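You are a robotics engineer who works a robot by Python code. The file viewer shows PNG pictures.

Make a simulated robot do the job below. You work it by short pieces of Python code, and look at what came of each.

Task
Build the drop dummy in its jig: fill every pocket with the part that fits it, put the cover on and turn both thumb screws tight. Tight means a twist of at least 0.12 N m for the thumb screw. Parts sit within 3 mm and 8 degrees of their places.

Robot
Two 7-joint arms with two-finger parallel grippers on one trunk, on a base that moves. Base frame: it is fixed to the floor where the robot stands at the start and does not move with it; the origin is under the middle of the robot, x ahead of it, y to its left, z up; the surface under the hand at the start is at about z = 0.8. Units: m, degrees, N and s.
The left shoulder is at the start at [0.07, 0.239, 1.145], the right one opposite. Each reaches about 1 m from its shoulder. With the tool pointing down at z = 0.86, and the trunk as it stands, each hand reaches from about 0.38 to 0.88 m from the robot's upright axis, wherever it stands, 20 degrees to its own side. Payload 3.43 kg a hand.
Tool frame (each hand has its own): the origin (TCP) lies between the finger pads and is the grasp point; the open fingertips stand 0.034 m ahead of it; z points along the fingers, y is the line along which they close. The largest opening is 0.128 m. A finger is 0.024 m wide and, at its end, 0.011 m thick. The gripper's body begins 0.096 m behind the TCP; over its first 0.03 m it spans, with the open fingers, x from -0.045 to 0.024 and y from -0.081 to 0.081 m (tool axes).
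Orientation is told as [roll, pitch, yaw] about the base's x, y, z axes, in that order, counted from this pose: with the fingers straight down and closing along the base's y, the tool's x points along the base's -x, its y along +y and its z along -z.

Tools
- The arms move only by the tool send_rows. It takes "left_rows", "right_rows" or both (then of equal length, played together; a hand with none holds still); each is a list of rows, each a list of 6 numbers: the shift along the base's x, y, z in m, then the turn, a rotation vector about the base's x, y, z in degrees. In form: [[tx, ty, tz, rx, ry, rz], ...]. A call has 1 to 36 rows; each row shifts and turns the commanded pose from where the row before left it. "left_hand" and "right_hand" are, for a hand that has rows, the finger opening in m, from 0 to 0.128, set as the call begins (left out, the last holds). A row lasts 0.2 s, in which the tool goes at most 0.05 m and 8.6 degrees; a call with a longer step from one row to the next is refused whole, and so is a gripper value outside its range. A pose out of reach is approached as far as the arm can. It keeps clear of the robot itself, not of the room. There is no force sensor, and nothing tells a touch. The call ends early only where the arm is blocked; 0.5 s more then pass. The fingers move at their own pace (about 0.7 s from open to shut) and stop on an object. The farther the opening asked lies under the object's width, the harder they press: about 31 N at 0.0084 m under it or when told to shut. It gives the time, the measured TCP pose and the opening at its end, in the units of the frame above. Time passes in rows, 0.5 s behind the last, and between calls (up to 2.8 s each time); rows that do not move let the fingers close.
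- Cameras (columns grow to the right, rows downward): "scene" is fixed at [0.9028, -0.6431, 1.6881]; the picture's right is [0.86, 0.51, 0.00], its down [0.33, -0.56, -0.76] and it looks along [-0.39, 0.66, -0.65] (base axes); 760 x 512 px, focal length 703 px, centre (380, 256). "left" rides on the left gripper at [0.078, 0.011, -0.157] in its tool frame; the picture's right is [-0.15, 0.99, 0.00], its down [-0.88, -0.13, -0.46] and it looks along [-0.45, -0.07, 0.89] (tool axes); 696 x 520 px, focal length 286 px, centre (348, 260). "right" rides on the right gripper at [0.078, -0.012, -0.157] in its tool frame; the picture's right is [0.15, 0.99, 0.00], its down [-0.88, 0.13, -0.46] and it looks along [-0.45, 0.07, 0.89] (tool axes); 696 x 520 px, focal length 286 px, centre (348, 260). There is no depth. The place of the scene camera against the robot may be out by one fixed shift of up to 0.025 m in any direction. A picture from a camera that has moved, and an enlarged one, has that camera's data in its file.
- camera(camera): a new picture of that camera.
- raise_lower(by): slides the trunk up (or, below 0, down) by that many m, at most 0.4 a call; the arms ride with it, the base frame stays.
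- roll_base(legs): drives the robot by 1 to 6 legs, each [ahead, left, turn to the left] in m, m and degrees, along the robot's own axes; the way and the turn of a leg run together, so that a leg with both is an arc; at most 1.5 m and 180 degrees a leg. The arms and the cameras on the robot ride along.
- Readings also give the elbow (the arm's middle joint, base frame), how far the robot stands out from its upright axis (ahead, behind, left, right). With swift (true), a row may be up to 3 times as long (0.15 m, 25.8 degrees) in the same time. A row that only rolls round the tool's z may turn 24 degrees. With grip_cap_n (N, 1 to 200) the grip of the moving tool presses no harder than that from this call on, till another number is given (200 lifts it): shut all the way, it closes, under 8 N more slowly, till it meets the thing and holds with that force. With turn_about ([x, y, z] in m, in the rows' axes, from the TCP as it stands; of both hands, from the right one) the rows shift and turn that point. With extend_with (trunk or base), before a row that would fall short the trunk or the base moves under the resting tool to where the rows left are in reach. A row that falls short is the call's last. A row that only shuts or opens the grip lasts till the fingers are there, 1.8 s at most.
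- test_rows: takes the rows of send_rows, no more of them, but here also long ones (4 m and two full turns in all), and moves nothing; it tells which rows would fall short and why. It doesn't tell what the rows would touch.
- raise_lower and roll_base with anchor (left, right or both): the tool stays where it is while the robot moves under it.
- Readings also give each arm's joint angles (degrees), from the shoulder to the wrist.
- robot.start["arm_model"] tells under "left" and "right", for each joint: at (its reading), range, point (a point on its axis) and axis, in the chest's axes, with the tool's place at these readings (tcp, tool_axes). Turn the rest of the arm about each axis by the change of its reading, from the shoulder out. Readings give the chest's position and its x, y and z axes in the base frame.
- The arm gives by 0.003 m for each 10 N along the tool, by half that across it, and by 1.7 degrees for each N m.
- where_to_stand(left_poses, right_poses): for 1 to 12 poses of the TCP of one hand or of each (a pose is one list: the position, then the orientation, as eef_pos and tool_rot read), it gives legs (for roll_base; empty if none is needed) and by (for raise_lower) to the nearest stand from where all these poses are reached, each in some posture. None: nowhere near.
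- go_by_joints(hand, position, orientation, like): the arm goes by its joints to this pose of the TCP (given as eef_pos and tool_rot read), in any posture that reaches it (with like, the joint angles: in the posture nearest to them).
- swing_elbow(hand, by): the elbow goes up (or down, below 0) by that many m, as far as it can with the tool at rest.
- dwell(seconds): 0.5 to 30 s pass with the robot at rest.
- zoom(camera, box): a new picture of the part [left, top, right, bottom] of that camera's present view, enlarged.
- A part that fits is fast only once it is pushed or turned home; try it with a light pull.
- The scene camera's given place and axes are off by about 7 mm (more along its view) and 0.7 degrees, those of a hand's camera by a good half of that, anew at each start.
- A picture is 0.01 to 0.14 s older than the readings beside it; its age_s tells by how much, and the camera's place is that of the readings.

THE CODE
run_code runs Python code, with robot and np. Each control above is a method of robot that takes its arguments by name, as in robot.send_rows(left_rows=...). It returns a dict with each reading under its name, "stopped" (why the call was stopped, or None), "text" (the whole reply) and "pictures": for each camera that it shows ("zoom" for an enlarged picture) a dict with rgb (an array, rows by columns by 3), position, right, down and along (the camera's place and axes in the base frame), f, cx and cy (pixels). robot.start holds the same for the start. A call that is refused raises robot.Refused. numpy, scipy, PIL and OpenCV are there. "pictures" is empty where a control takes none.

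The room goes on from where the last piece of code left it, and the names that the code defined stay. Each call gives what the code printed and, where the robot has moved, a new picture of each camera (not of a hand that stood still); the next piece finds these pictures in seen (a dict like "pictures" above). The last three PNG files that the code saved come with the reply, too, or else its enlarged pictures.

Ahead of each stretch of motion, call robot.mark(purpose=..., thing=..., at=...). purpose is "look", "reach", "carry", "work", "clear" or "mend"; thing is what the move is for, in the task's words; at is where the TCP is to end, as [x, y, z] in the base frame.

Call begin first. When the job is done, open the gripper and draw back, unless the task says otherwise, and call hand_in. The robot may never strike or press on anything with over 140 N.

Request:
begin()

```text
The code runs in /workdir/runs/start0.
t: 0.0
left_eef_pos: [0.5704, 0.3689, 1.0679]
left_tool_rot: [-0.1, 0.1, 0.0]
left_width: 0.1279
left_joint angles: [90.1, 54.9, -64.1, 102.0, -84.3, 115.2, -131.7]
left_elbow: [0.3403, 0.5716, 1.1568]
right_eef_pos: [0.5085, -0.117, 1.0537]
right_tool_rot: [-0.1, 0.2, -0.1]
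right_width: 0.128
right_joint angles: [94.0, 31.0, -70.7, 114.8, -77.7, 107.8, -93.7]
right_elbow: [0.4522, -0.4349, 1.1822]
trunk travel left (down, up): [-0.625, 0.315]
robot x, y, heading: [-0.0024, -0.0004, -0.1]
stands out: [0.629, 0.299, 0.658, 0.509]
chest position: [0.0052, 0.0019, 1.1437]
chest axes: [[1.0, 0.0, -0.0041], [0.0, 1.0, -0.0009], [0.0041, 0.0009, 1.0]]
at 0 s; pictures: scene, right, left
```

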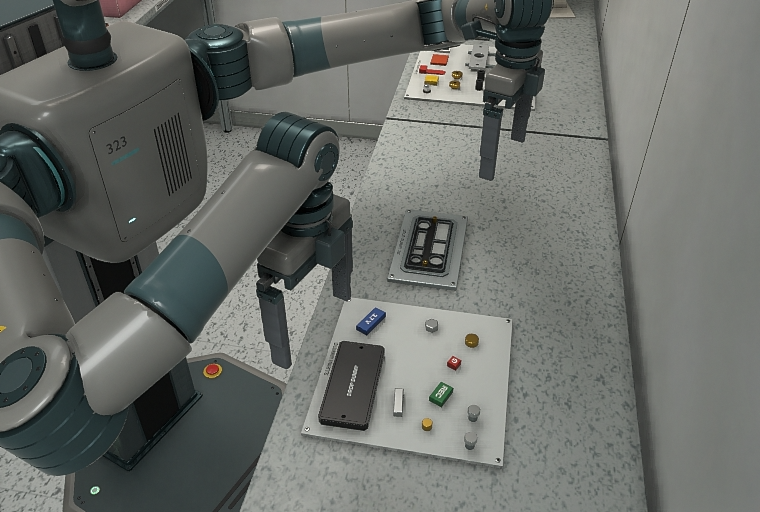

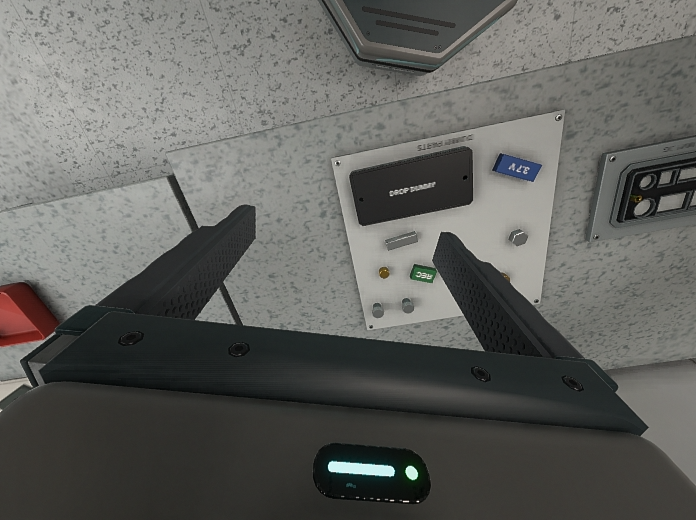

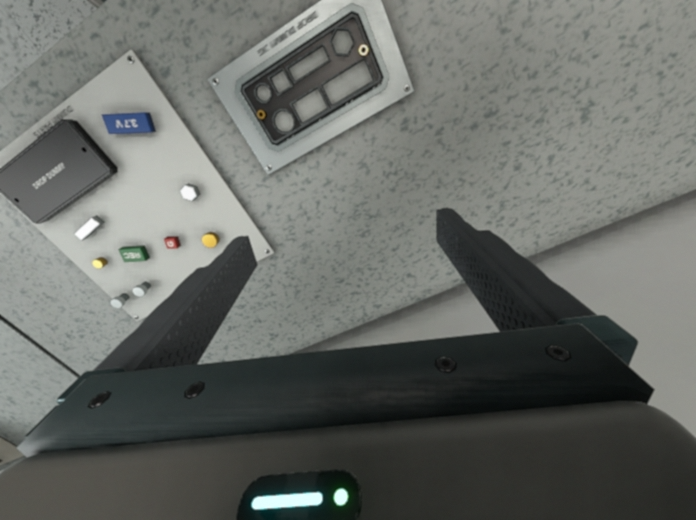

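```python
import json
from PIL import Image
def show(d, skip=('pictures','text')):
    for k,v in d.items():
        if k in skip: continue
        print(k, v)
show(robot.start, skip=('pictures','text'))
for k,p in robot.start['pictures'].items():
    print(k,{a:b for a,b in p.items() if a!='rgb'})
z1=robot.zoom(camera='scene',box=[370,195,490,300])
z2=robot.zoom(camera='scene',box=[295,290,525,475])
print(z1['text'])
print({a:b for a,b in z1['pictures']['zoom'].items() if a!='rgb'}, z1['pictures']['zoom']['rgb'].shape)
```

```text
stopped None
t 0.0
left_eef_pos [0.5704, 0.3689, 1.0679]
left_tool_rot [-0.1, 0.1, 0.0]
left_width 0.1279
left_joint angles [90.1, 54.9, -64.1, 102.0, -84.3, 115.2, -131.7]
left_elbow [0.3403, 0.5716, 1.1568]
right_eef_pos [0.5085, -0.117, 1.0537]
right_tool_rot [-0.1, 0.2, -0.1]
right_width 0.128
right_joint angles [94.0, 31.0, -70.7, 114.8, -77.7, 107.8, -93.7]
right_elbow [0.4522, -0.4349, 1.1822]
trunk travel left (down, up) [-0.625, 0.315]
robot x, y, heading [-0.0024, -0.0004, -0.1]
stands out [0.629, 0.299, 0.658, 0.509]
chest position [0.0052, 0.0019, 1.1437]
chest axes [[1.0, 0.0, -0.0041], [0.0, 1.0, -0.0009], [0.0041, 0.0009, 1.0]]
arm_model {'left': {'at': [90.06, 54.92, -64.09, 101.99, -84.33, 115.22, -131.67], 'range': [[-66.0, 170.0], [-23.0, 147.0], [-147.0, 147.0], [2.0, 144.0], [-164.0, 164.0], [-115.0, 115.0], [-172.0, 172.0]], 'point': [[0.0653, 0.1623, 0.0008], [0.0653, 0.2385, 0.0008], [0.1391, 0.3436, 0.0013], [0.3354, 0.5722, 0.0168], [0.4232, 0.522, 0.0662], [0.5602, 0.3672, 0.1646], [0.5606, 0.3673, 0.1096]], 'axis': [[0.0, -1.0, -0.0009], [-0.0052, -0.0009, 1.0], [-0.5747, -0.8184, -0.0037], [0.3622, -0.2503, -0.8979], [-0.5985, 0.676, -0.4299], [0.7468, 0.665, 0.0059], [-0.0071, -0.0008, 1.0]], 'slides': [False, False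, False, False, False, False, False], 'tcp': [0.5619, 0.3674, -0.0714], 'tool_axes': [[-1.0, -0.0003, -0.0071], [-0.0003, 1.0, 0.0008], [0.0071, 0.0008, -1.0]]}, 'right': {'at': [94.0, 30.99, -70.69, 114.76, -77.66, 107.77, -93.73], 'range': [[-66.0, 170.0], [-23.0, 147.0], [-147.0, 147.0], [2.0, 144.0], [-164.0, 164.0], [-115.0, 115.0], [-172.0, 172.0]], 'point': [[0.0653, -0.1643, 0.0005], [0.0653, -0.2404, 0.0004], [0.1751, -0.3066, 0.0085], [0.4465, -0.4346, 0.0393], [0.4846, -0.3365, 0.0792], [0.4982, -0.119, 0.1493], [0.4987, -0.119, 0.0943]], 'axis': [[0.0, -1.0, -0.0009], [0.0739, 0.0009, -0.9973], [0.8549, -0.5149, 0.0629], [-0.2395, -0.2843, 0.9283], [0.0597, 0.95, 0.3064], [-0.9979, 0.065, -0.0073], [0.0074, 0.0008, -1.0]], 'slides': [False, False, False, False, False, False, False], 'tcp': [0.5, -0.1188, -0.0867], 'tool_axes': [[-1.0, 0.0, -0.0074], [0.0, 1.0, 0.0008], [0.0074, 0.0008, -1.0]]}}
scene {'position': array([ 0.9028, -0.6431,  1.6881]), 'right': array([0.8597, 0.5107, 0.    ]), 'down': array([ 0.3304, -0.5561, -0.7626]), 'along': array([-0.3895,  0.6556, -0.6469]), 'f': 703.4, 'cx': 380.0, 'cy': 256.0, 'age_s': 0.107}
right {'position': array([ 0.4302, -0.129 ,  1.2085]), 'right': array([-1.457e-01,  9.893e-01, -3.000e-04]), 'down': array([0.8815, 0.1299, 0.4538]), 'along': array([ 0.449 ,  0.0659, -0.8911]), 'f': 285.8, 'cx': 348.0, 'cy': 260.0, 'age_s': 0.105}
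left {'position': array([0.4938, 0.3811, 1.2248]), 'right': array([ 1.468e-01,  9.892e-01, -9.000e-04]), 'down': array([ 0.8819, -0.1306,  0.4529]), 'along': array([ 0.4479, -0.0672, -0.8916]), 'f': 285.8, 'cx': 348.0, 'cy': 260.0, 'age_s': 0.121}
4.88 times; it has an f, cx and cy of its own
{'position': array([ 0.9028, -0.6431,  1.6881]), 'right': array([0.8597, 0.5107, 0.    ]), 'down': array([ 0.3304, -0.5561, -0.7626]), 'along': array([-0.3895,  0.6556, -0.6469]), 'f': 3429.7, 'cx': 136.2, 'cy': 297.4, 'age_s': 0.107} (512, 760, 3)
at 0 s; pictures: 002_zoom.png, 003_zoom.png
```

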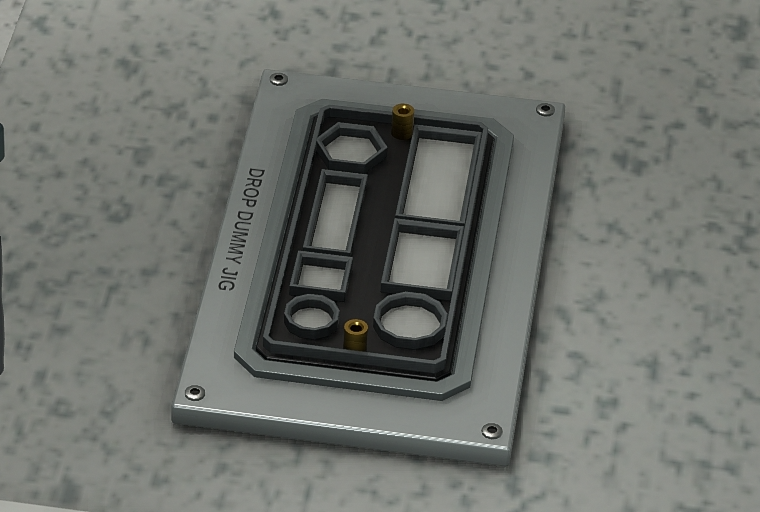

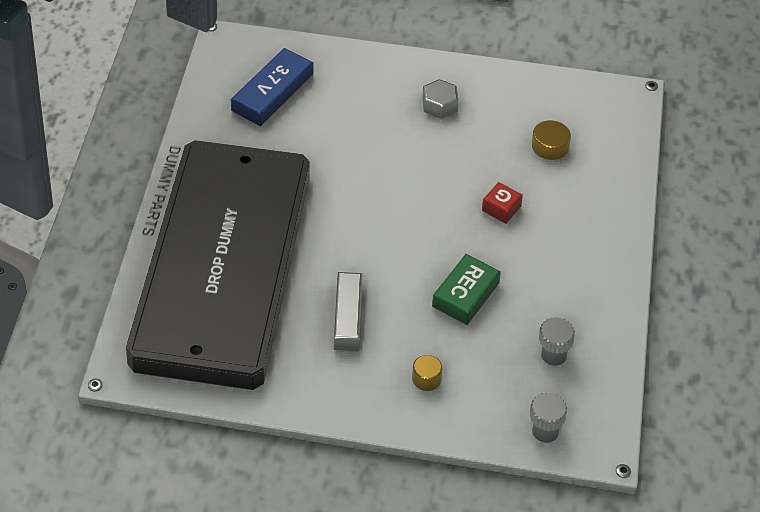

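```python
import pickle, os
print(os.getcwd())
Z={}
def zm(name,cam,box):
    r=robot.zoom(camera=cam,box=box)
    p=r['pictures']['zoom']; Z[name]=p
    Image.fromarray(p['rgb']).save(f'{name}.png')
    print(name,r['text'],{a:b for a,b in p.items() if a!='rgb'},p['rgb'].shape)
    return p
Z['s_jig']=z1['pictures']['zoom'];Z['s_parts']=z2['pictures']['zoom']
zm('l_jig','left',[200,0,420,180])
zm('l_parts','left',[0,50,280,330])
zm('r_parts','right',[320,100,580,340])
```

```text
/workdir/runs/start0
l_jig 2.89 times; it has an f, cx and cy of its own {'position': array([0.4938, 0.3811, 1.2248]), 'right': array([ 1.468e-01,  9.892e-01, -9.000e-04]), 'down': array([ 0.8819, -0.1306,  0.4529]), 'along': array([ 0.4479, -0.0672, -0.8916]), 'f': 825.5, 'cx': 457.8, 'cy': 751.1, 'age_s': 0.121} (520, 696, 3)
l_parts 1.86 times; it has an f, cx and cy of its own {'position': array([0.4938, 0.3811, 1.2248]), 'right': array([ 1.468e-01,  9.892e-01, -9.000e-04]), 'down': array([ 0.8819, -0.1306,  0.4529]), 'along': array([ 0.4479, -0.0672, -0.8916]), 'f': 530.7, 'cx': 646.3, 'cy': 390.0, 'age_s': 0.121} (520, 696, 3)
r_parts 2.17 times; it has an f, cx and cy of its own {'position': array([ 0.4302, -0.129 ,  1.2085]), 'right': array([-1.457e-01,  9.893e-01, -3.000e-04]), 'down': array([0.8815, 0.1299, 0.4538]), 'along': array([ 0.449 ,  0.0659, -0.8911]), 'f': 619.1, 'cx': 127.0, 'cy': 346.7, 'age_s': 0.105} (520, 696, 3)
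at 0 s; pictures: l_jig.png, l_parts.png, r_parts.png
```

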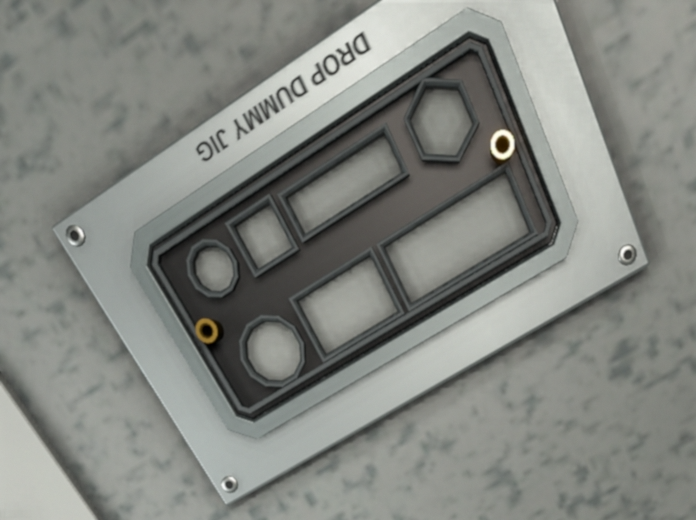

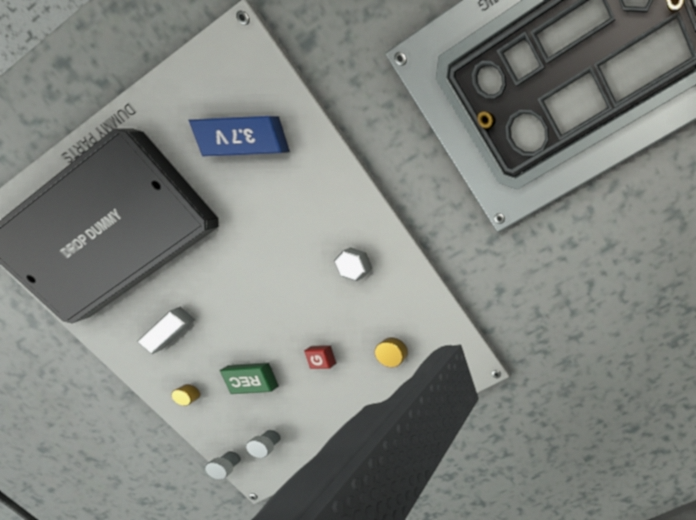

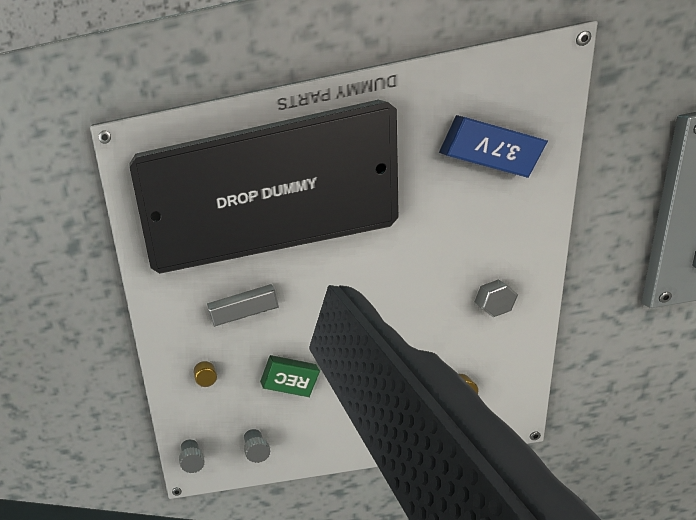

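```python
zm('s_screws','scene',[410,375,510,460])
zm('s_cover','scene',[300,335,410,440])
zm('s_jig2','scene',[395,205,465,285])
```

```text
s_screws 6.02 times; it has an f, cx and cy of its own {'position': array([ 0.9028, -0.6431,  1.6881]), 'right': array([0.8597, 0.5107, 0.    ]), 'down': array([ 0.3304, -0.5561, -0.7626]), 'along': array([-0.3895,  0.6556, -0.6469]), 'f': 4236.7, 'cx': -101.9, 'cy': -716.8, 'age_s': 0.107} (512, 760, 3)
s_cover 4.88 times; it has an f, cx and cy of its own {'position': array([ 0.9028, -0.6431,  1.6881]), 'right': array([0.8597, 0.5107, 0.    ]), 'down': array([ 0.3304, -0.5561, -0.7626]), 'along': array([-0.3895,  0.6556, -0.6469]), 'f': 3429.7, 'cx': 501.9, 'cy': -385.2, 'age_s': 0.107} (512, 760, 3)
s_jig2 6.40 times; it has an f, cx and cy of its own {'position': array([ 0.9028, -0.6431,  1.6881]), 'right': array([0.8597, 0.5107, 0.    ]), 'down': array([ 0.3304, -0.5561, -0.7626]), 'along': array([-0.3895,  0.6556, -0.6469]), 'f': 4501.5, 'cx': 60.0, 'cy': 326.4, 'age_s': 0.107} (512, 760, 3)
at 0 s; pictures: s_screws.png, s_cover.png, s_jig2.png
```

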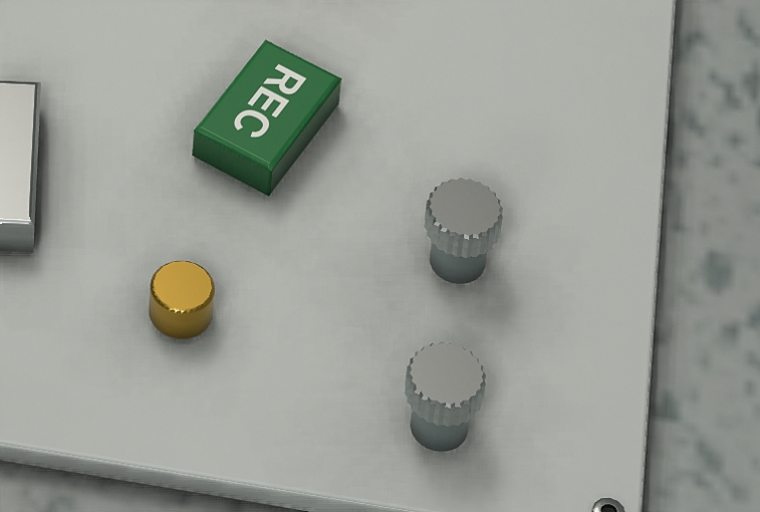

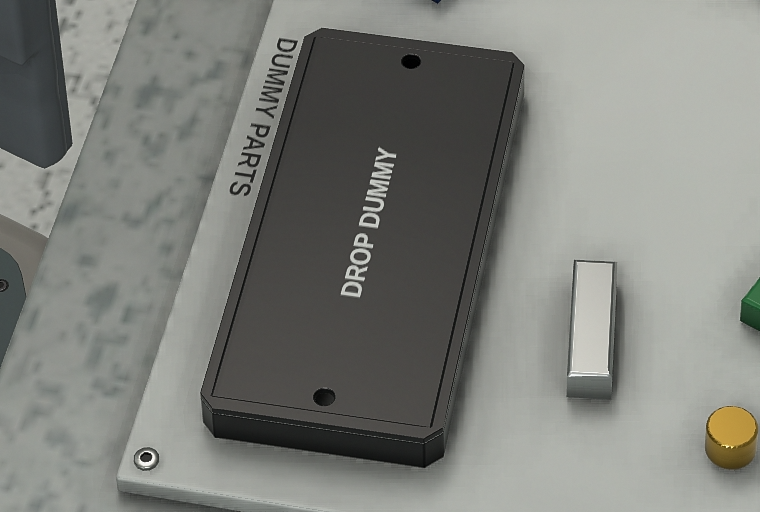

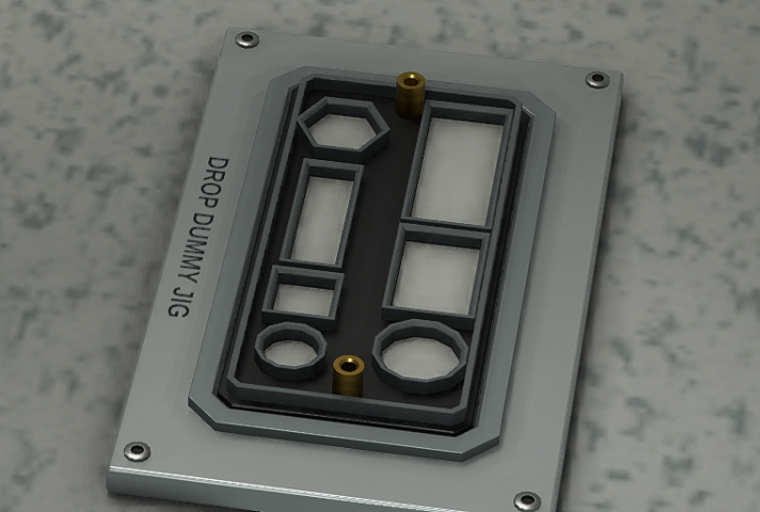

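```python
zm('r_jig','right',[580,130,696,250])
zm('r_screws','right',[350,220,466,335])
zm('r_cover','right',[340,130,490,240])
```

```text
r_jig 4.33 times; it has an f, cx and cy of its own {'position': array([ 0.4302, -0.129 ,  1.2085]), 'right': array([-1.457e-01,  9.893e-01, -3.000e-04]), 'down': array([0.8815, 0.1299, 0.4538]), 'along': array([ 0.449 ,  0.0659, -0.8911]), 'f': 1238.3, 'cx': -812.0, 'cy': 563.3, 'age_s': 0.105} (520, 696, 3)
r_screws 4.52 times; it has an f, cx and cy of its own {'position': array([ 0.4302, -0.129 ,  1.2085]), 'right': array([-1.457e-01,  9.893e-01, -3.000e-04]), 'down': array([0.8815, 0.1299, 0.4538]), 'along': array([ 0.449 ,  0.0659, -0.8911]), 'f': 1292.1, 'cx': 76.7, 'cy': 180.9, 'age_s': 0.105} (520, 696, 3)
r_cover 4.64 times; it has an f, cx and cy of its own {'position': array([ 0.4302, -0.129 ,  1.2085]), 'right': array([-1.457e-01,  9.893e-01, -3.000e-04]), 'down': array([0.8815, 0.1299, 0.4538]), 'along': array([ 0.449 ,  0.0659, -0.8911]), 'f': 1325.9, 'cx': 37.1, 'cy': 608.0, 'age_s': 0.105} (520, 696, 3)
at 0 s; pictures: r_jig.png, r_screws.png, r_cover.png
```

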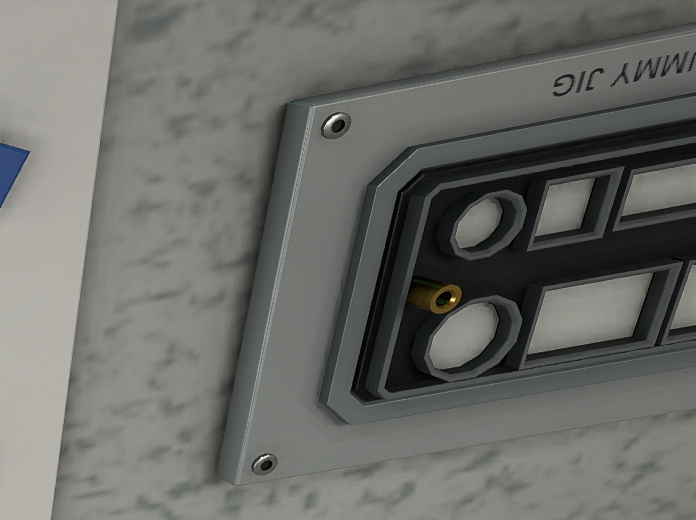

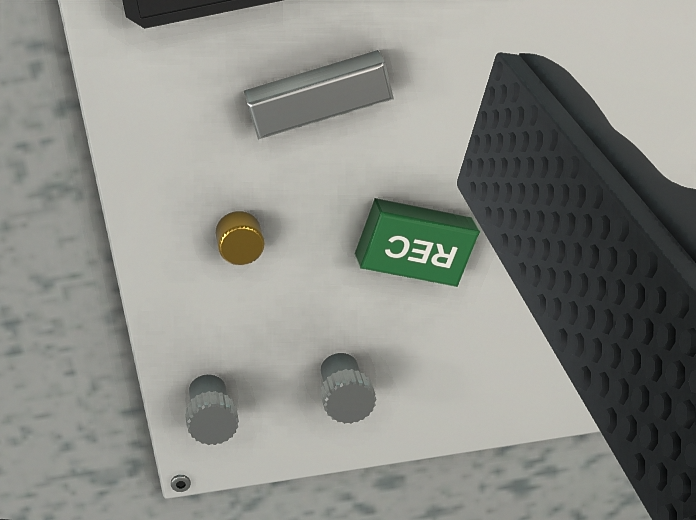

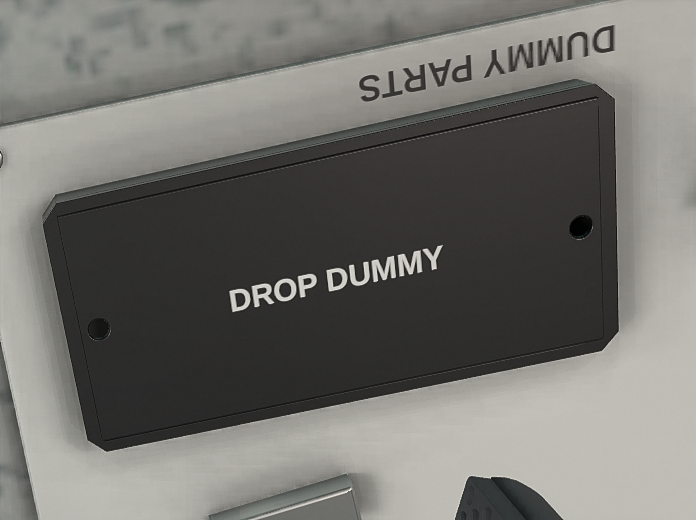

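```python
import cv2
from scipy.optimize import least_squares
from scipy.spatial.transform import Rotation as Rot
def ray(p,uv):
    d=p['along']+p['right']*(uv[0]-p['cx'])/p['f']+p['down']*(uv[1]-p['cy'])/p['f']
    return np.array(p['position']),d/np.linalg.norm(d)
def proj(p,X):
    X=np.asarray(X,float); d=X-p['position']
    z=d@p['along']
    return np.stack([p['cx']+p['f']*(d@p['right'])/z,p['cy']+p['f']*(d@p['down'])/z],-1)
def onz(p,uv,z):
    o,d=ray(p,uv); return o+d*(z-o[2])/d[2]
def tri(obs):
    A=np.zeros((3,3));b=np.zeros(3)
    for p,uv in obs:
        o,d=ray(p,uv);M=np.eye(3)-np.outer(d,d);A+=M;b+=M@o
    X=np.linalg.solve(A,b)
    res=[]
    for p,uv in obs:
        o,d=ray(p,uv);res.append(np.linalg.norm((np.eye(3)-np.outer(d,d))@(X-o)))
    return X,np.array(res)
np.set_printoptions(precision=4,suppress=True,linewidth=150)
F={'A':{'s_parts':(211,27),'r_parts':(583,38),'l_parts':(243,17)},
'B':{'s_parts':(95,384),'r_parts':(104,136)},
'C':{'s_parts':(651,86),'r_parts':(535,435),'l_parts':(496,374)},
'D':{'s_parts':(623,470),'r_parts':(177,491),'l_parts':(253,496)},
'J1':{'s_jig':(278,79)},
'J2':{'s_jig':(194,392),'l_jig':(75,235),'r_jig':(336,125)},
'J3':{'s_jig':(545,109),'l_jig':(627,254)},
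'J4':{'s_jig':(491,430),'l_jig':(229,484),'r_jig':(264,464)},
'P1':{'s_jig':(403,109),'l_jig':(502,144)},
'P2':{'s_jig':(356,326),'l_jig':(206,330),'r_jig':(446,299)},
}
for k,o in F.items():
    if len(o)>1:
        print(k,*tri([(Z[n],uv) for n,uv in o.items()]))
        h=[(Z[n],uv) for n,uv in o.items() if n[0]!='s']
        if len(h)==2: print('   hands',*tri(h))
```

```text
A [0.3915 0.1265 0.8051] [0.0102 0.0076 0.0041]
   hands [0.3958 0.1314 0.8095] [0.0006 0.0006]
B [ 0.4849 -0.1408  0.8004] [0.0081 0.0081]
C [0.6602 0.221  0.8096] [0.0102 0.0041 0.008 ]
   hands [0.6636 0.2253 0.8118] [0.0032 0.0032]
D [ 0.7553 -0.0462  0.8093] [0.0094 0.0066 0.0051]
   hands [ 0.7552 -0.0407  0.8147] [0.0022 0.0022]
J2 [0.4278 0.2203 0.8081] [0.0106 0.0058 0.0063]
   hands [0.4321 0.2247 0.8111] [0.0012 0.0012]
J3 [0.4653 0.4546 0.8027] [0.0101 0.0101]
J4 [0.536 0.258 0.81 ] [0.0107 0.0074 0.0045]
   hands [0.5401 0.2624 0.8117] [0.0022 0.0022]
P1 [0.4206 0.4054 0.8156] [0.0092 0.0092]
P2 [0.4713 0.2697 0.8243] [0.0106 0.0067 0.0053]
   hands [0.4755 0.274  0.8265] [0.0017 0.0017]
at 0 s; pictures: none, as the robot has not moved
```

```python
def adj(p,dp,dr):
    q=dict(p);R=Rot.from_rotvec(dr).as_matrix()
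    q['position']=np.array(p['position'])+dp
    for k in('right','down','along'): q[k]=R@np.array(p[k])
    return q
names=[k for k,o in F.items() if len(o)>1]
X0=np.array([tri([(Z[n],uv) for n,uv in F[k].items()])[0] for k in names])
ci={'s':0,'l':1,'r':2}
def res(x):
    c=x[:18].reshape(3,6);X=x[18:].reshape(-1,3);r=[]
    for i,k in enumerate(names):
        for n,uv in F[k].items():
            cc=c[ci[n[0]]];r+=list((proj(adj(Z[n],cc[:3],cc[3:]),X[i])-uv)/0.8)
    r+=list(c[0,:3]/0.015)+list(c[0,3:]/np.radians(0.5))
    for j in(1,2): r+=list(c[j,:3]/0.0025)+list(c[j,3:]/np.radians(0.3))
    zz=[X[names.index(k),2] for k in 'ABCD'];r+=list((np.array(zz)-np.mean(zz))/0.0002)
    zz=[X[names.index(k),2] for k in ('J2','J3','J4')];r+=list((np.array(zz)-np.mean(zz))/0.0002)
    return np.array(r)
s=least_squares(res,np.r_[np.zeros(18),X0.ravel()],x_scale=0.001)
C0=s.x[:18].reshape(3,6);print(C0[:,:3],np.degrees(C0[:,3:]),s.cost)
P0=dict(zip(names,s.x[18:].reshape(-1,3)));print(P0)
def cal0(n): c=C0[ci[n[0]]];return adj(Z[n],c[:3],c[3:])
def rect(p,c,ang,z,w,h,s=5000):
    # top view; image right = direction ang, image up = ang+90
    a=np.radians(ang);ex=np.array([np.cos(a),np.sin(a),0]);ey=np.array([-np.sin(a),np.cos(a),0])
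    W,H=int(w*s),int(h*s);u,v=np.meshgrid(np.arange(W)+.5,np.arange(H)+.5)
    X=np.array([c[0],c[1],z])+((u-W/2)/s)[...,None]*ex-((v-H/2)/s)[...,None]*ey
    m=(proj(p,X)-0.5).astype(np.float32)
    return cv2.remap(p['rgb'],m[...,0],m[...,1],cv2.INTER_CUBIC)
d=P0['J3']-P0['J4'];aj=np.degrees(np.arctan2(d[1],d[0]));print('jig ang',aj)
d=P0['C']-P0['D'];print('plate ang',np.degrees(np.arctan2(d[1],d[0])))
cj=(P0['J2']+P0['J3'])/2;print(cj)
im=np.vstack([rect(cal0('s_jig2'),cj,aj,cj[2]+0.008,0.2,0.1),rect(cal0('l_jig'),cj,aj,cj[2]+0.008,0.2,0.1)])
Image.fromarray(im).save('a.png')
cp=(P0['A']+P0['D'])/2;print(cp)
Image.fromarray(rect(cal0('s_parts'),cp,aj,cp[2]+0.011,0.32,0.32,3000)).save('b.png')
```

```text
[[-0.0006  0.0134  0.0028]
 [-0.0006  0.0004 -0.0023]
 [ 0.0006 -0.0008  0.0022]] [[-0.0185 -0.0983 -0.5737]
 [ 0.0488  0.2757  0.2917]
 [ 0.171   0.0976 -0.2104]] 5.136132355574328
{'A': array([0.3959, 0.1333, 0.8105]), 'B': array([ 0.4893, -0.1345,  0.8105]), 'C': array([0.6639, 0.2273, 0.8106]), 'D': array([ 0.7577, -0.0403,  0.8105]), 'J2': array([0.4321, 0.2265, 0.8131]), 'J3': array([0.4722, 0.4571, 0.8131]), 'J4': array([0.5397, 0.2642, 0.8132]), 'P1': array([0.4291, 0.4078, 0.8289]), 'P2': array([0.4754, 0.2757, 0.8287])}
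jig ang 109.28614008467284
plate ang 109.31810250597422
[0.4522 0.3418 0.8131]
[0.5768 0.0465 0.8105]
at 0 s; pictures: a.png, b.png
```

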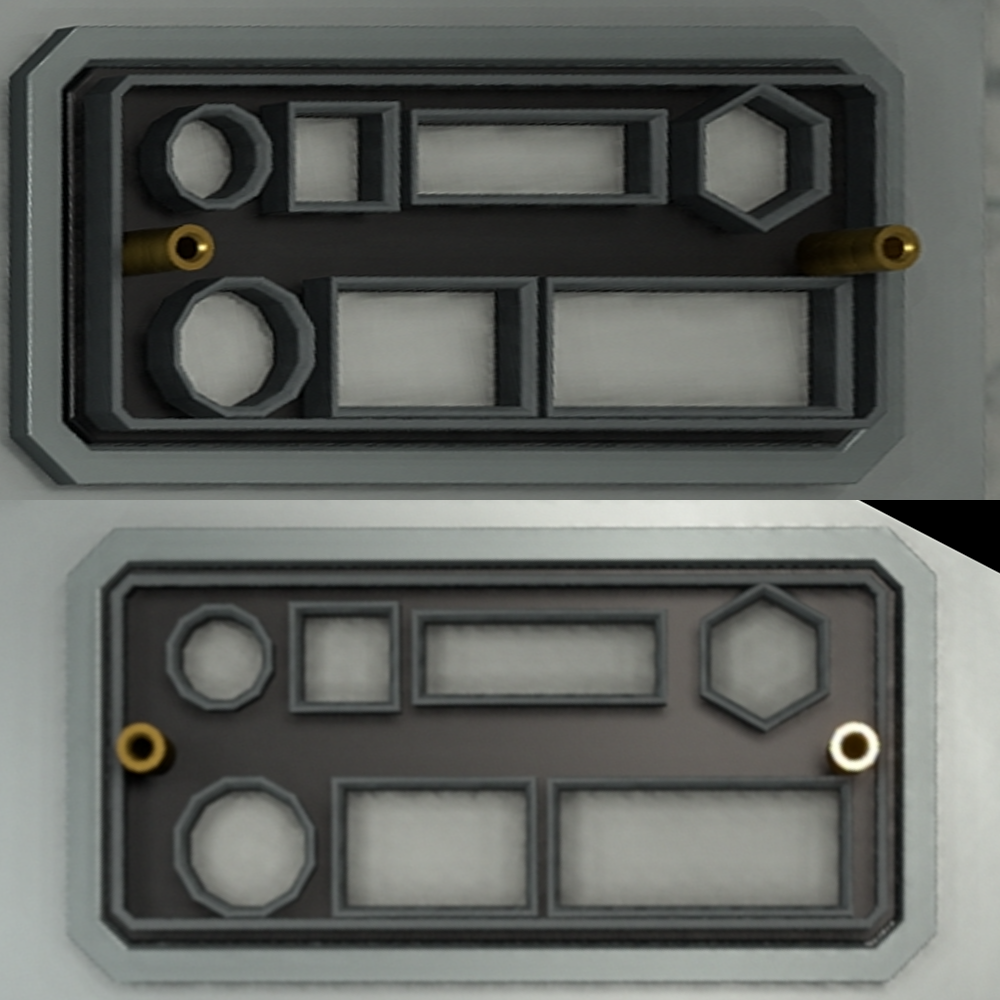

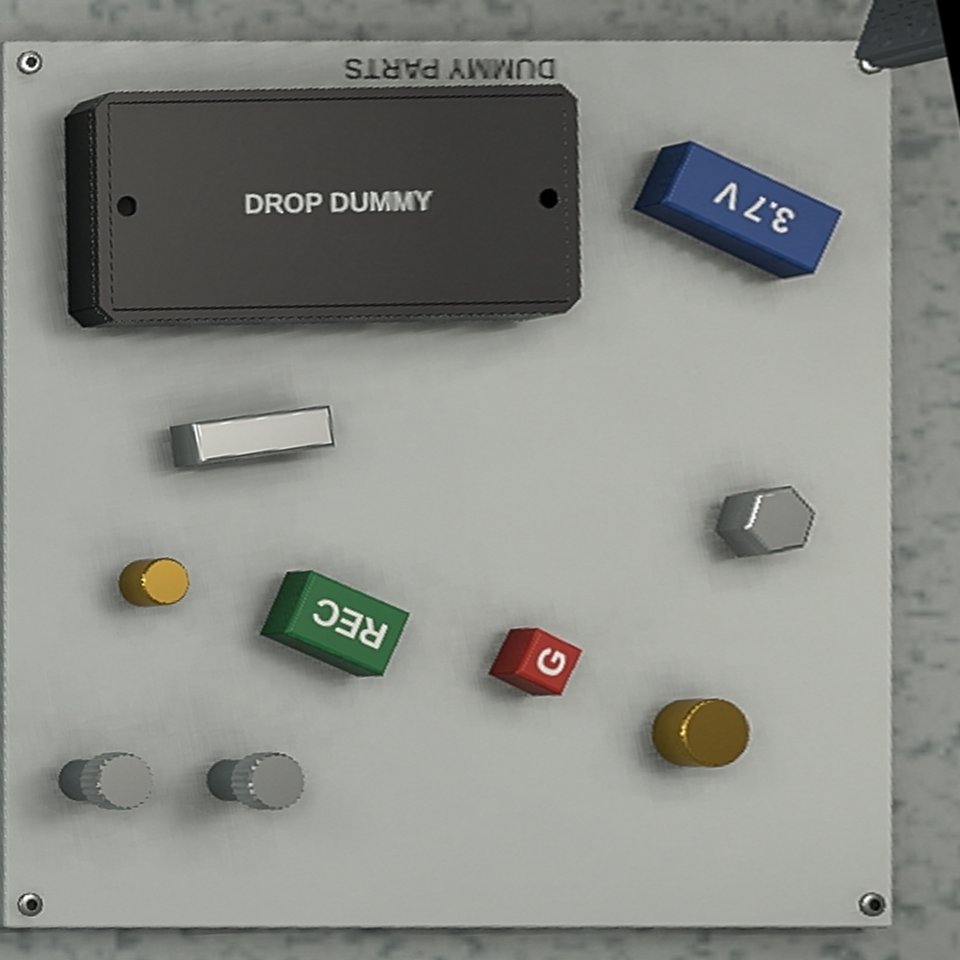

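```python
zm('l_jigA','left',[235,55,351,142])
zm('l_jigB','left',[290,10,406,97])
zm('l_tips','left',[200,180,490,330])
print(robot.where_to_stand(left_poses=[[0.45,0.34,0.856,0,0,109],[0.49,-0.03,0.85,0,0,109],[0.71,-0.02,0.86,0,0,109],[0.66,0.16,0.85,0,0,109],[0.45,0.34,0.95,0,0,109]])['text'])
```

```text
l_jigA 5.98 times; it has an f, cx and cy of its own {'position': array([0.4938, 0.3811, 1.2248]), 'right': array([ 0.1468,  0.9892, -0.0009]), 'down': array([ 0.8819, -0.1306,  0.4529]), 'along': array([ 0.4479, -0.0672, -0.8916]), 'f': 1708.0, 'cx': 676.7, 'cy': 1225.3, 'age_s': 0.121} (520, 696, 3)
l_jigB 5.98 times; it has an f, cx and cy of its own {'position': array([0.4938, 0.3811, 1.2248]), 'right': array([ 0.1468,  0.9892, -0.0009]), 'down': array([ 0.8819, -0.1306,  0.4529]), 'along': array([ 0.4479, -0.0672, -0.8916]), 'f': 1708.0, 'cx': 348.0, 'cy': 1494.3, 'age_s': 0.121} (520, 696, 3)
l_tips 2.40 times; it has an f, cx and cy of its own {'position': array([0.4938, 0.3811, 1.2248]), 'right': array([ 0.1468,  0.9892, -0.0009]), 'down': array([ 0.8819, -0.1306,  0.4529]), 'along': array([ 0.4479, -0.0672, -0.8916]), 'f': 685.8, 'cx': 355.2, 'cy': 272.0, 'age_s': 0.121} (520, 696, 3)
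legs: [[0.075, -0.075, 0.0]]
by: 0.0
at 0 s; pictures: scene, l_jigA.png, l_jigB.png, l_tips.png
```

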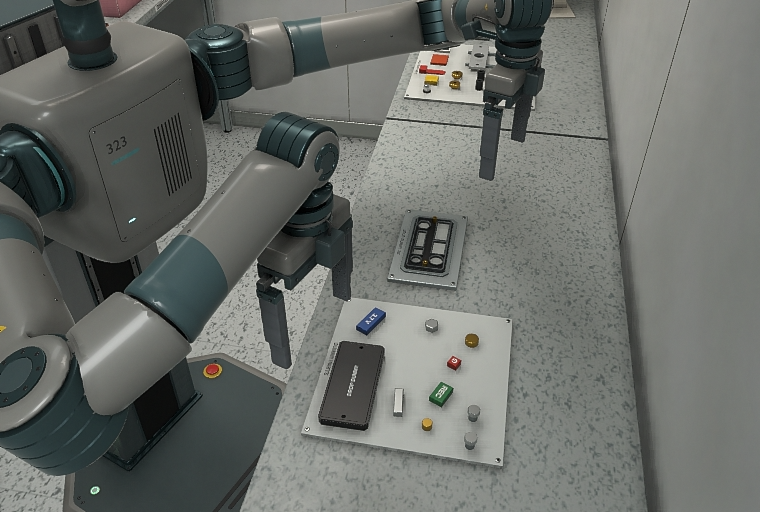

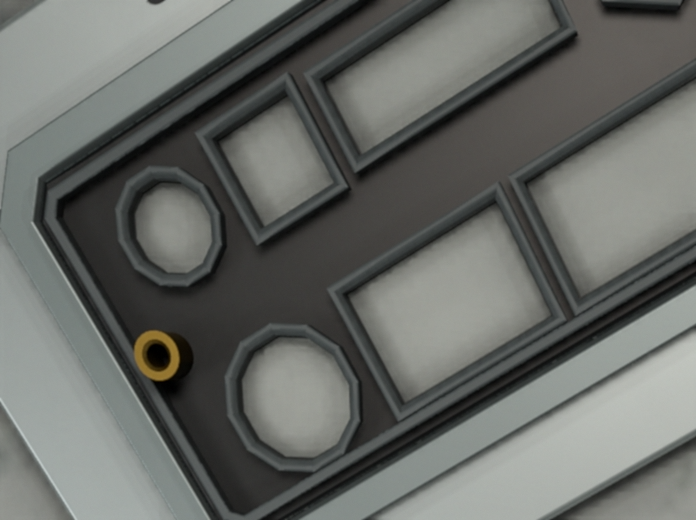

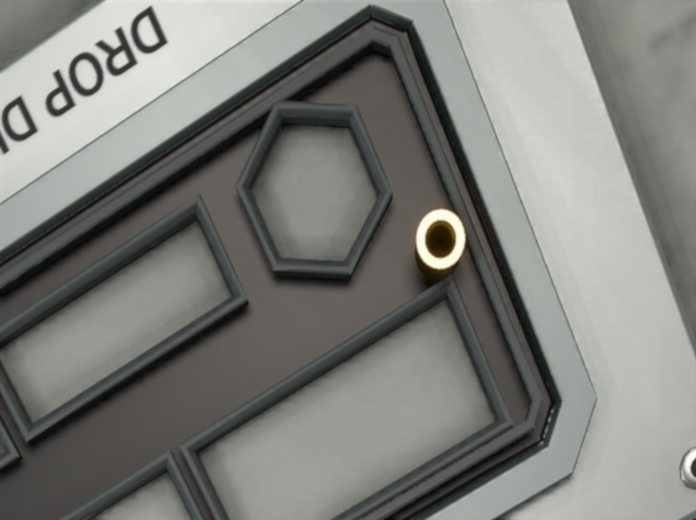

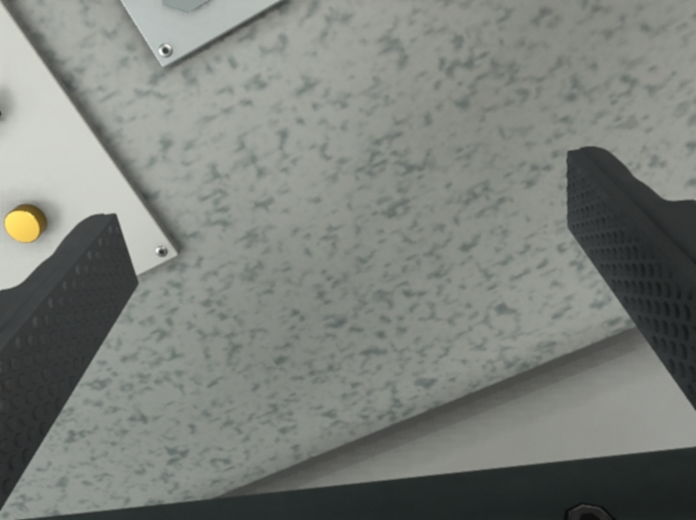

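```python
def from_rect(uv,c,ang,w,h,s):
    a=np.radians(ang);ex=np.array([np.cos(a),np.sin(a)]);ey=np.array([-np.sin(a),np.cos(a)])
    return np.array(c[:2])+(uv[0]-w*s/2)/s*ex-(uv[1]-h*s/2)/s*ey
rough={k:from_rect(v,cp,aj,.32,.32,3000) for k,v in dict(bat=(752,208),hex=(780,519),big=(716,733),G=(550,661),rec=(348,624),bar=(266,433),small=(165,581),cover=(337,203),s1=(245,780),s2=(95,780)).items()}
print(rough)
poses=[[0.43,0.41,0.87,0,0,-70.7],[0.47,0.28,0.856,0,0,-70.7],[0.43,0.41,0.95,0,0,-70.7],[*rough['cover'],0.85,0,0,-70.7],[*rough['s2'],0.87,0,0,-70.7],[*rough['s1'],0.93,0,0,-70.7],[*rough['big'],0.85,0,0,-70.7],[*rough['bat'],0.85,0,0,-96]]
poses=[[float(x) for x in p] for p in poses]
print(robot.where_to_stand(right_poses=poses)['text'])
def inv_base(p,b):
    a=np.radians(b[2]);d=np.array(p[:2])-b[:2]
    return [float(np.cos(a)*d[0]+np.sin(a)*d[1]),float(-np.sin(a)*d[0]+np.cos(a)*d[1]),p[2],p[3],p[4],p[5]-b[2]]
for b in ([-0.065,0.19,19.3],[-0.04,0.2,19.3],[-0.08,0.22,19.3],[-0.09,0.16,19.3],[-0.05,0.15,19.3],[-0.08,0.25,10],[-0.06,0.25,0]):
    r=robot.where_to_stand(right_poses=[inv_base(p,b) for p in poses]);print(b,r['text'].replace('\n',' '))
sc=cal0('s_jig');s0=adj(robot.start['pictures']['scene'],C0[0,:3],C0[0,3:])
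n=np.array([np.cos(np.radians(19.3)),np.sin(np.radians(19.3)),0])
for uv in[(243,505),(387,121)]: X=onz(s0,uv,0.803);print('table edge',X,X@n)
for uv in[(285,385),(222,353),(240,490)]: X=onz(s0,uv,0.25);print('base',X,X@n)
for uv in[(140,15),(170,2)]: X=onz(s0,uv,0.8);print('bench',X)
for uv in[(227,130),(380,138)]: X=onz(s0,uv,0.0);print('floor',X)
print(onz(s0,(440,80),0.81))
```

```text
{'bat': array([0.4613, 0.1021]), 'hex': array([0.556 , 0.1452]), 'big': array([0.6304, 0.1486]), 'G': array([0.626 , 0.0884]), 'rec': array([0.6366, 0.0208]), 'bar': array([ 0.5856, -0.026 ]), 'small': array([ 0.6433, -0.0415]), 'cover': array([ 0.5054, -0.029 ]), 's1': array([0.6971, 0.0056]), 's2': array([ 0.7136, -0.0416])}
legs: [[0.075, 0.15, 0.0]]
by: 0.0
[-0.065, 0.19, 19.3] legs: [] by: 0.0
[-0.04, 0.2, 19.3] legs: [] by: 0.0
[-0.08, 0.22, 19.3] legs: [[0.075, 0.0, 0.0]] by: 0.0
[-0.09, 0.16, 19.3] legs: [[0.075, 0.0, 0.0]] by: 0.0
[-0.05, 0.15, 19.3] legs: [] by: 0.0
[-0.08, 0.25, 10] legs: [[0.075, 0.0, 0.0]] by: 0.0
[-0.06, 0.25, 0] legs: [[0.075, 0.0, 0.0]] by: 0.0
table edge [ 0.4815 -0.2781  0.803 ] 0.3625417748895552
table edge [0.1307 0.7364 0.803 ] 0.3667419147369835
base [0.0995 0.2645 0.25  ] 0.18133520213366439
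base [-0.1139  0.2682  0.25  ] -0.018831831088372386
base [ 0.1902 -0.0332  0.25  ] 0.16854638570080838
bench [-0.9122  0.9342  0.8   ]
bench [-0.9073  1.0693  0.8   ]
floor [-1.1745  1.5196  0.    ]
floor [-0.5173  1.8194  0.    ]
[0.1512 0.9934 0.81  ]
at 0 s; pictures: scene
```

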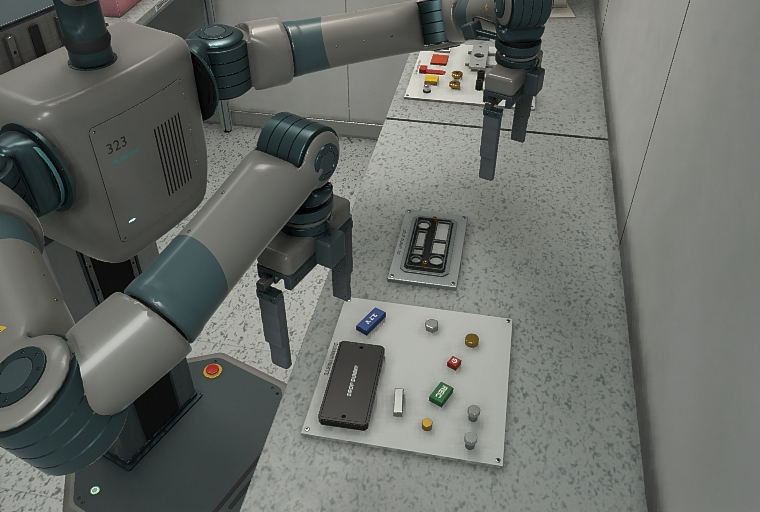

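```python
def zq(name,cam,c,mag=6.0,save=True):
    W,H=(760,512) if cam=='scene' else (696,520)
    w,h=W/mag,H/mag
    x0=min(max(c[0]-w/2,0),W-w);y0=min(max(c[1]-h/2,0),H-h)
    r=robot.zoom(camera=cam,box=[int(round(x0)),int(round(y0)),int(round(x0+w)),int(round(y0+h))])
    p=r['pictures']['zoom'];Z[name]=p
    if save: Image.fromarray(p['rgb']).save(f'{name}.png')
    return p
zq('s_jig6','scene',(428,249))
zq('s_bat6','scene',(395,325))
zq('s_hex6','scene',(458,342))
```

```text
at 0 s; pictures: s_jig6.png, s_bat6.png, s_hex6.png
```

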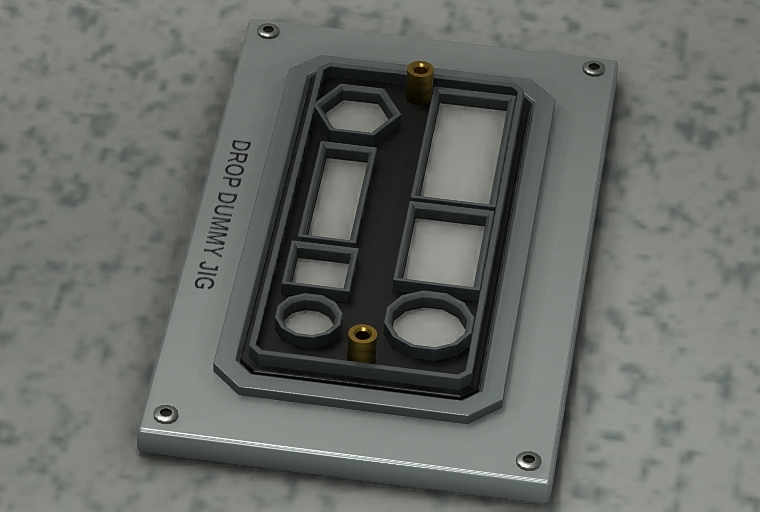

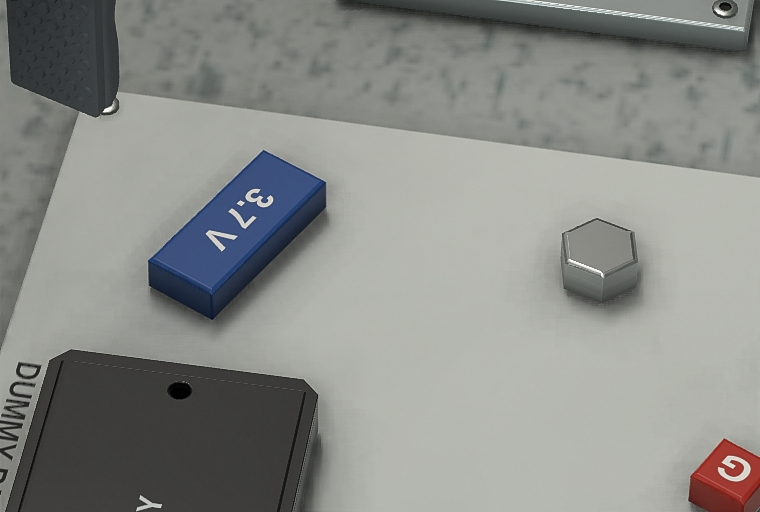

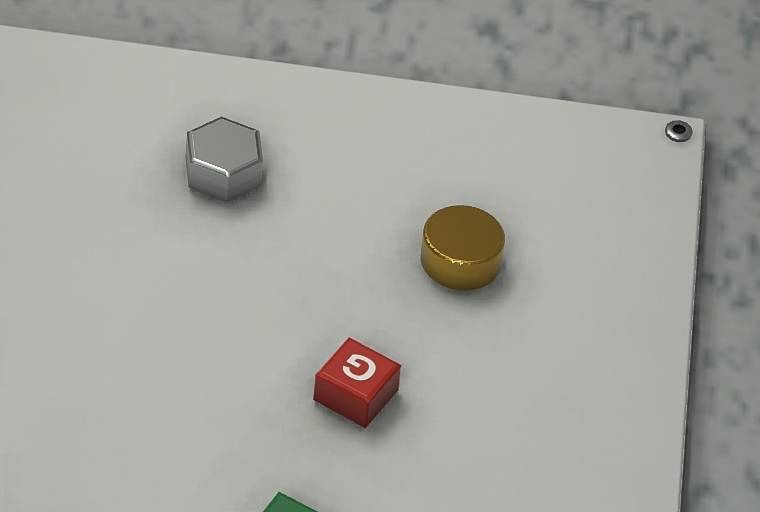

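```python
zq('s_rec6','scene',(445,424))
zq('s_covA6','scene',(360,400))
zq('s_covB6','scene',(365,365))
```

```text
at 0 s; pictures: s_rec6.png, s_covA6.png, s_covB6.png
```

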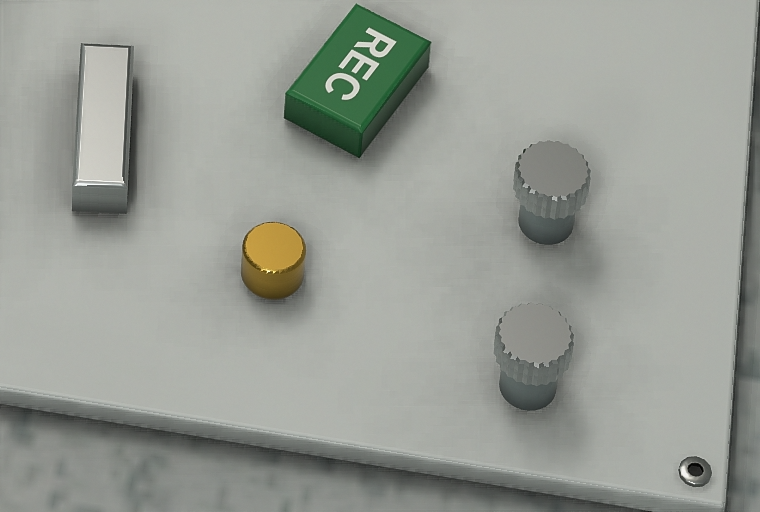

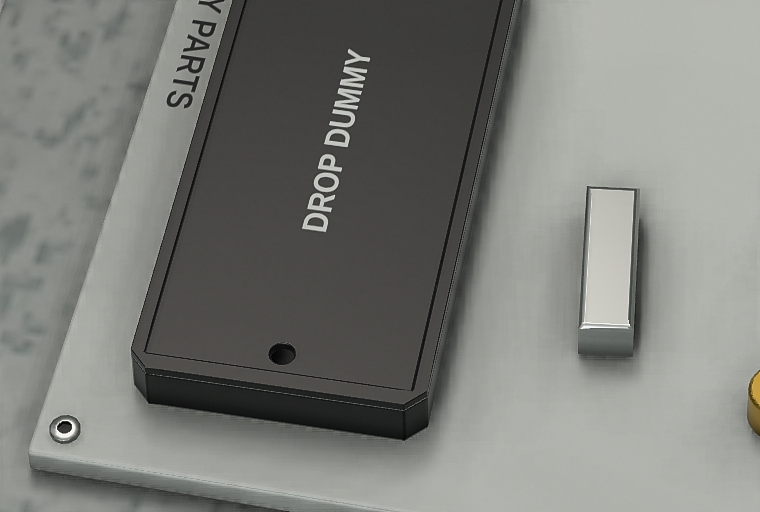

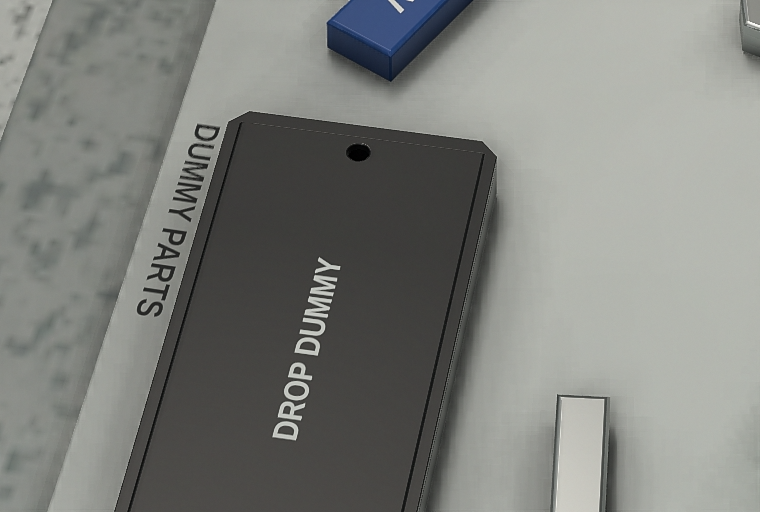

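```python
P0['J1']=P0['J2']+P0['J3']-P0['J4']
LM={k:P0[k].copy() for k in ['A','B','C','D','J1','J2','J3','J4']}
CAL={'scene':None,'left':np.zeros(6),'right':np.zeros(6)}   # hand: correction in camera frame; scene: world frame
CAL['scene']=C0[0].copy()
def camR(p): 
    R=np.stack([p['right'],p['down'],p['along']],1);u,_,vt=np.linalg.svd(R);return u@vt
def cal(p,cam=None,c=None,extra=None):
    cam=cam or p['cam'];c=CAL[cam] if c is None else c
    R=camR(p);q=dict(p)
    if cam=='scene':
        pos=np.array(p['position'])+c[:3];R=Rot.from_rotvec(c[3:]).as_matrix()@R
    else:
        pos=np.array(p['position'])+R@c[:3];R=R@Rot.from_rotvec(c[3:]).as_matrix()
    if extra is not None:
        pos=pos+extra[:3];R=Rot.from_rotvec(extra[3:]).as_matrix()@R
    q['position']=pos;q['right'],q['down'],q['along']=R.T
    return q
for n_,p in Z.items(): p['cam']={'s':'scene','l':'left','r':'right'}[n_[0]];p['stop']=0
for cam,j in(('left',1),('right',2)):
    R=camR(robot.start['pictures'][cam]);CAL[cam]=np.r_[R.T@C0[j,:3],R.T@C0[j,3:]]
CUR={k:dict(v,cam=k) for k,v in robot.start['pictures'].items()}
STOP=0
def look(name,cam,X,mag=6.0,save=False):
    uv=proj(cal(CUR[cam]),X)
    p=zq(name,cam,uv,mag,save);p['cam']=cam;p['stop']=STOP
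    return p
def dark_blob(p,X,rad=0.004):
    q=cal(p);uv=proj(q,X);sc=q['f']/((X-q['position'])@q['along']);r=int(rad*sc*1.6)+6
    g=cv2.GaussianBlur(p['rgb'].astype(np.float32).mean(2),(0,0),0.8)
    H,W=g.shape;x,y=int(uv[0]),int(uv[1])
    if not(8<x<W-8 and 8<y<H-8): return None
    x0,y0=max(x-r,0),max(y-r,0);sub=g[y0:y+r,x0:x+r]
    gs=cv2.GaussianBlur(sub,(0,0),0.0008*sc);my,mx=np.unravel_index(gs.argmin(),gs.shape)
    lo=gs.min();th=lo+22
    n,lab=cv2.connectedComponents((sub<th).astype(np.uint8),connectivity=4)
    m=lab==lab[my,mx];ys,xs=np.nonzero(m)
    return np.array([xs.mean()+x0+.5,ys.mean()+y0+.5]),2*np.sqrt(m.sum()/np.pi)/sc,lo
OBS=[]
def rivets(cam,keys,tag):
    tiles=[];out=[]
    for k in keys:
        uv=proj(cal(CUR[cam]),LM[k]);H,W=CUR[cam]['rgb'].shape[:2]
        if not(4<uv[0]<W-4 and 4<uv[1]<H-4): continue
        p=look(f'{cam[0]}{tag}_{k}',cam,LM[k]);b=dark_blob(p,LM[k])
        if b is None: continue
        im=np.pad(p['rgb'],((40,40),(40,40),(0,0)));x,y=int(b[0][0]),int(b[0][1])
        t=cv2.resize(im[y:y+80,x:x+80],None,fx=2,fy=2,interpolation=cv2.INTER_CUBIC).copy()
        c=((b[0]-[x,y]+40)*2).astype(int);cv2.drawMarker(t,tuple(int(v) for v in c),(255,0,0),0,6,1);cv2.putText(t,cam[0]+k,(2,14),0,.5,(0,255,0),1)
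        tiles.append(t);out.append((p,k,b[0]));print(cam,k,b[0],'pred',proj(cal(p),LM[k]),'dia %.4f lo %d'%b[1:])
    return out,tiles
def sheet(tiles,name='a.png',n=6):
    tiles=list(tiles)
    while len(tiles)%n: tiles.append(np.zeros_like(tiles[0]))
    Image.fromarray(np.vstack([np.hstack(tiles[i:i+n]) for i in range(0,len(tiles),n)])).save(name)
o1,t1=rivets('scene',['B','C','D','J1','J2','J3','J4'],0)
o2,t2=rivets('right',['A','B','C','D','J2','J4'],0)
o3,t3=rivets('left',['A','C','D','J2','J3','J4'],0)
sheet(t1+t2+t3)
```

```text
scene B [380.3607 257.5656] pred [379.4648 257.3656] dia 0.0031 lo 63
scene C [381.4184 254.0816] pred [379.7394 256.    ] dia 0.0033 lo 35
scene D [383.0915 258.0122] pred [381.7969 257.5255] dia 0.0035 lo 41
scene J1 [381.55   255.3667] pred [380.8677 256.1675] dia 0.0031 lo 39
scene J2 [380.1286 254.4429] pred [379.5699 255.4363] dia 0.0029 lo 47
scene J3 [382.959  254.2049] pred [381.8749 254.8666] dia 0.0030 lo 36
scene J4 [383.0455 253.2532] pred [381.9156 254.4206] dia 0.0030 lo 43
right A [355.8164 261.3477] pred [350.6985 259.5714] dia 0.0038 lo 47
right B [352.322  262.4619] pred [350.6333 259.2506] dia 0.0039 lo 51
right C [352.2946 263.1607] pred [348.2241 259.1852] dia 0.0034 lo 27
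right D [348.2041 264.3571] pred [347.86  260.399] dia 0.0033 lo 33
right J2 [351.0272 263.7469] pred [347.728  262.0085] dia 0.0039 lo 27
right J4 [353.4941 262.5   ] pred [350.0117 260.5033] dia 0.0037 lo 27
left A [343.6736 259.7508] pred [346.4478 258.5376] dia 0.0040 lo 35
left C [349.7459 264.2541] pred [349.6071 260.1871] dia 0.0033 lo 51
left D [348.6333 262.1667] pred [349.694  258.0361] dia 0.0029 lo 61
left J2 [349.9276 260.4138] pred [350.3179 258.8666] dia 0.0039 lo 47
left J3 [347.523  261.2356] pred [345.3372 259.8945] dia 0.0037 lo 54
left J4 [347.4037 262.0348] pred [346.5117 259.7264] dia 0.0036 lo 64
at 0 s; pictures: a.png
```

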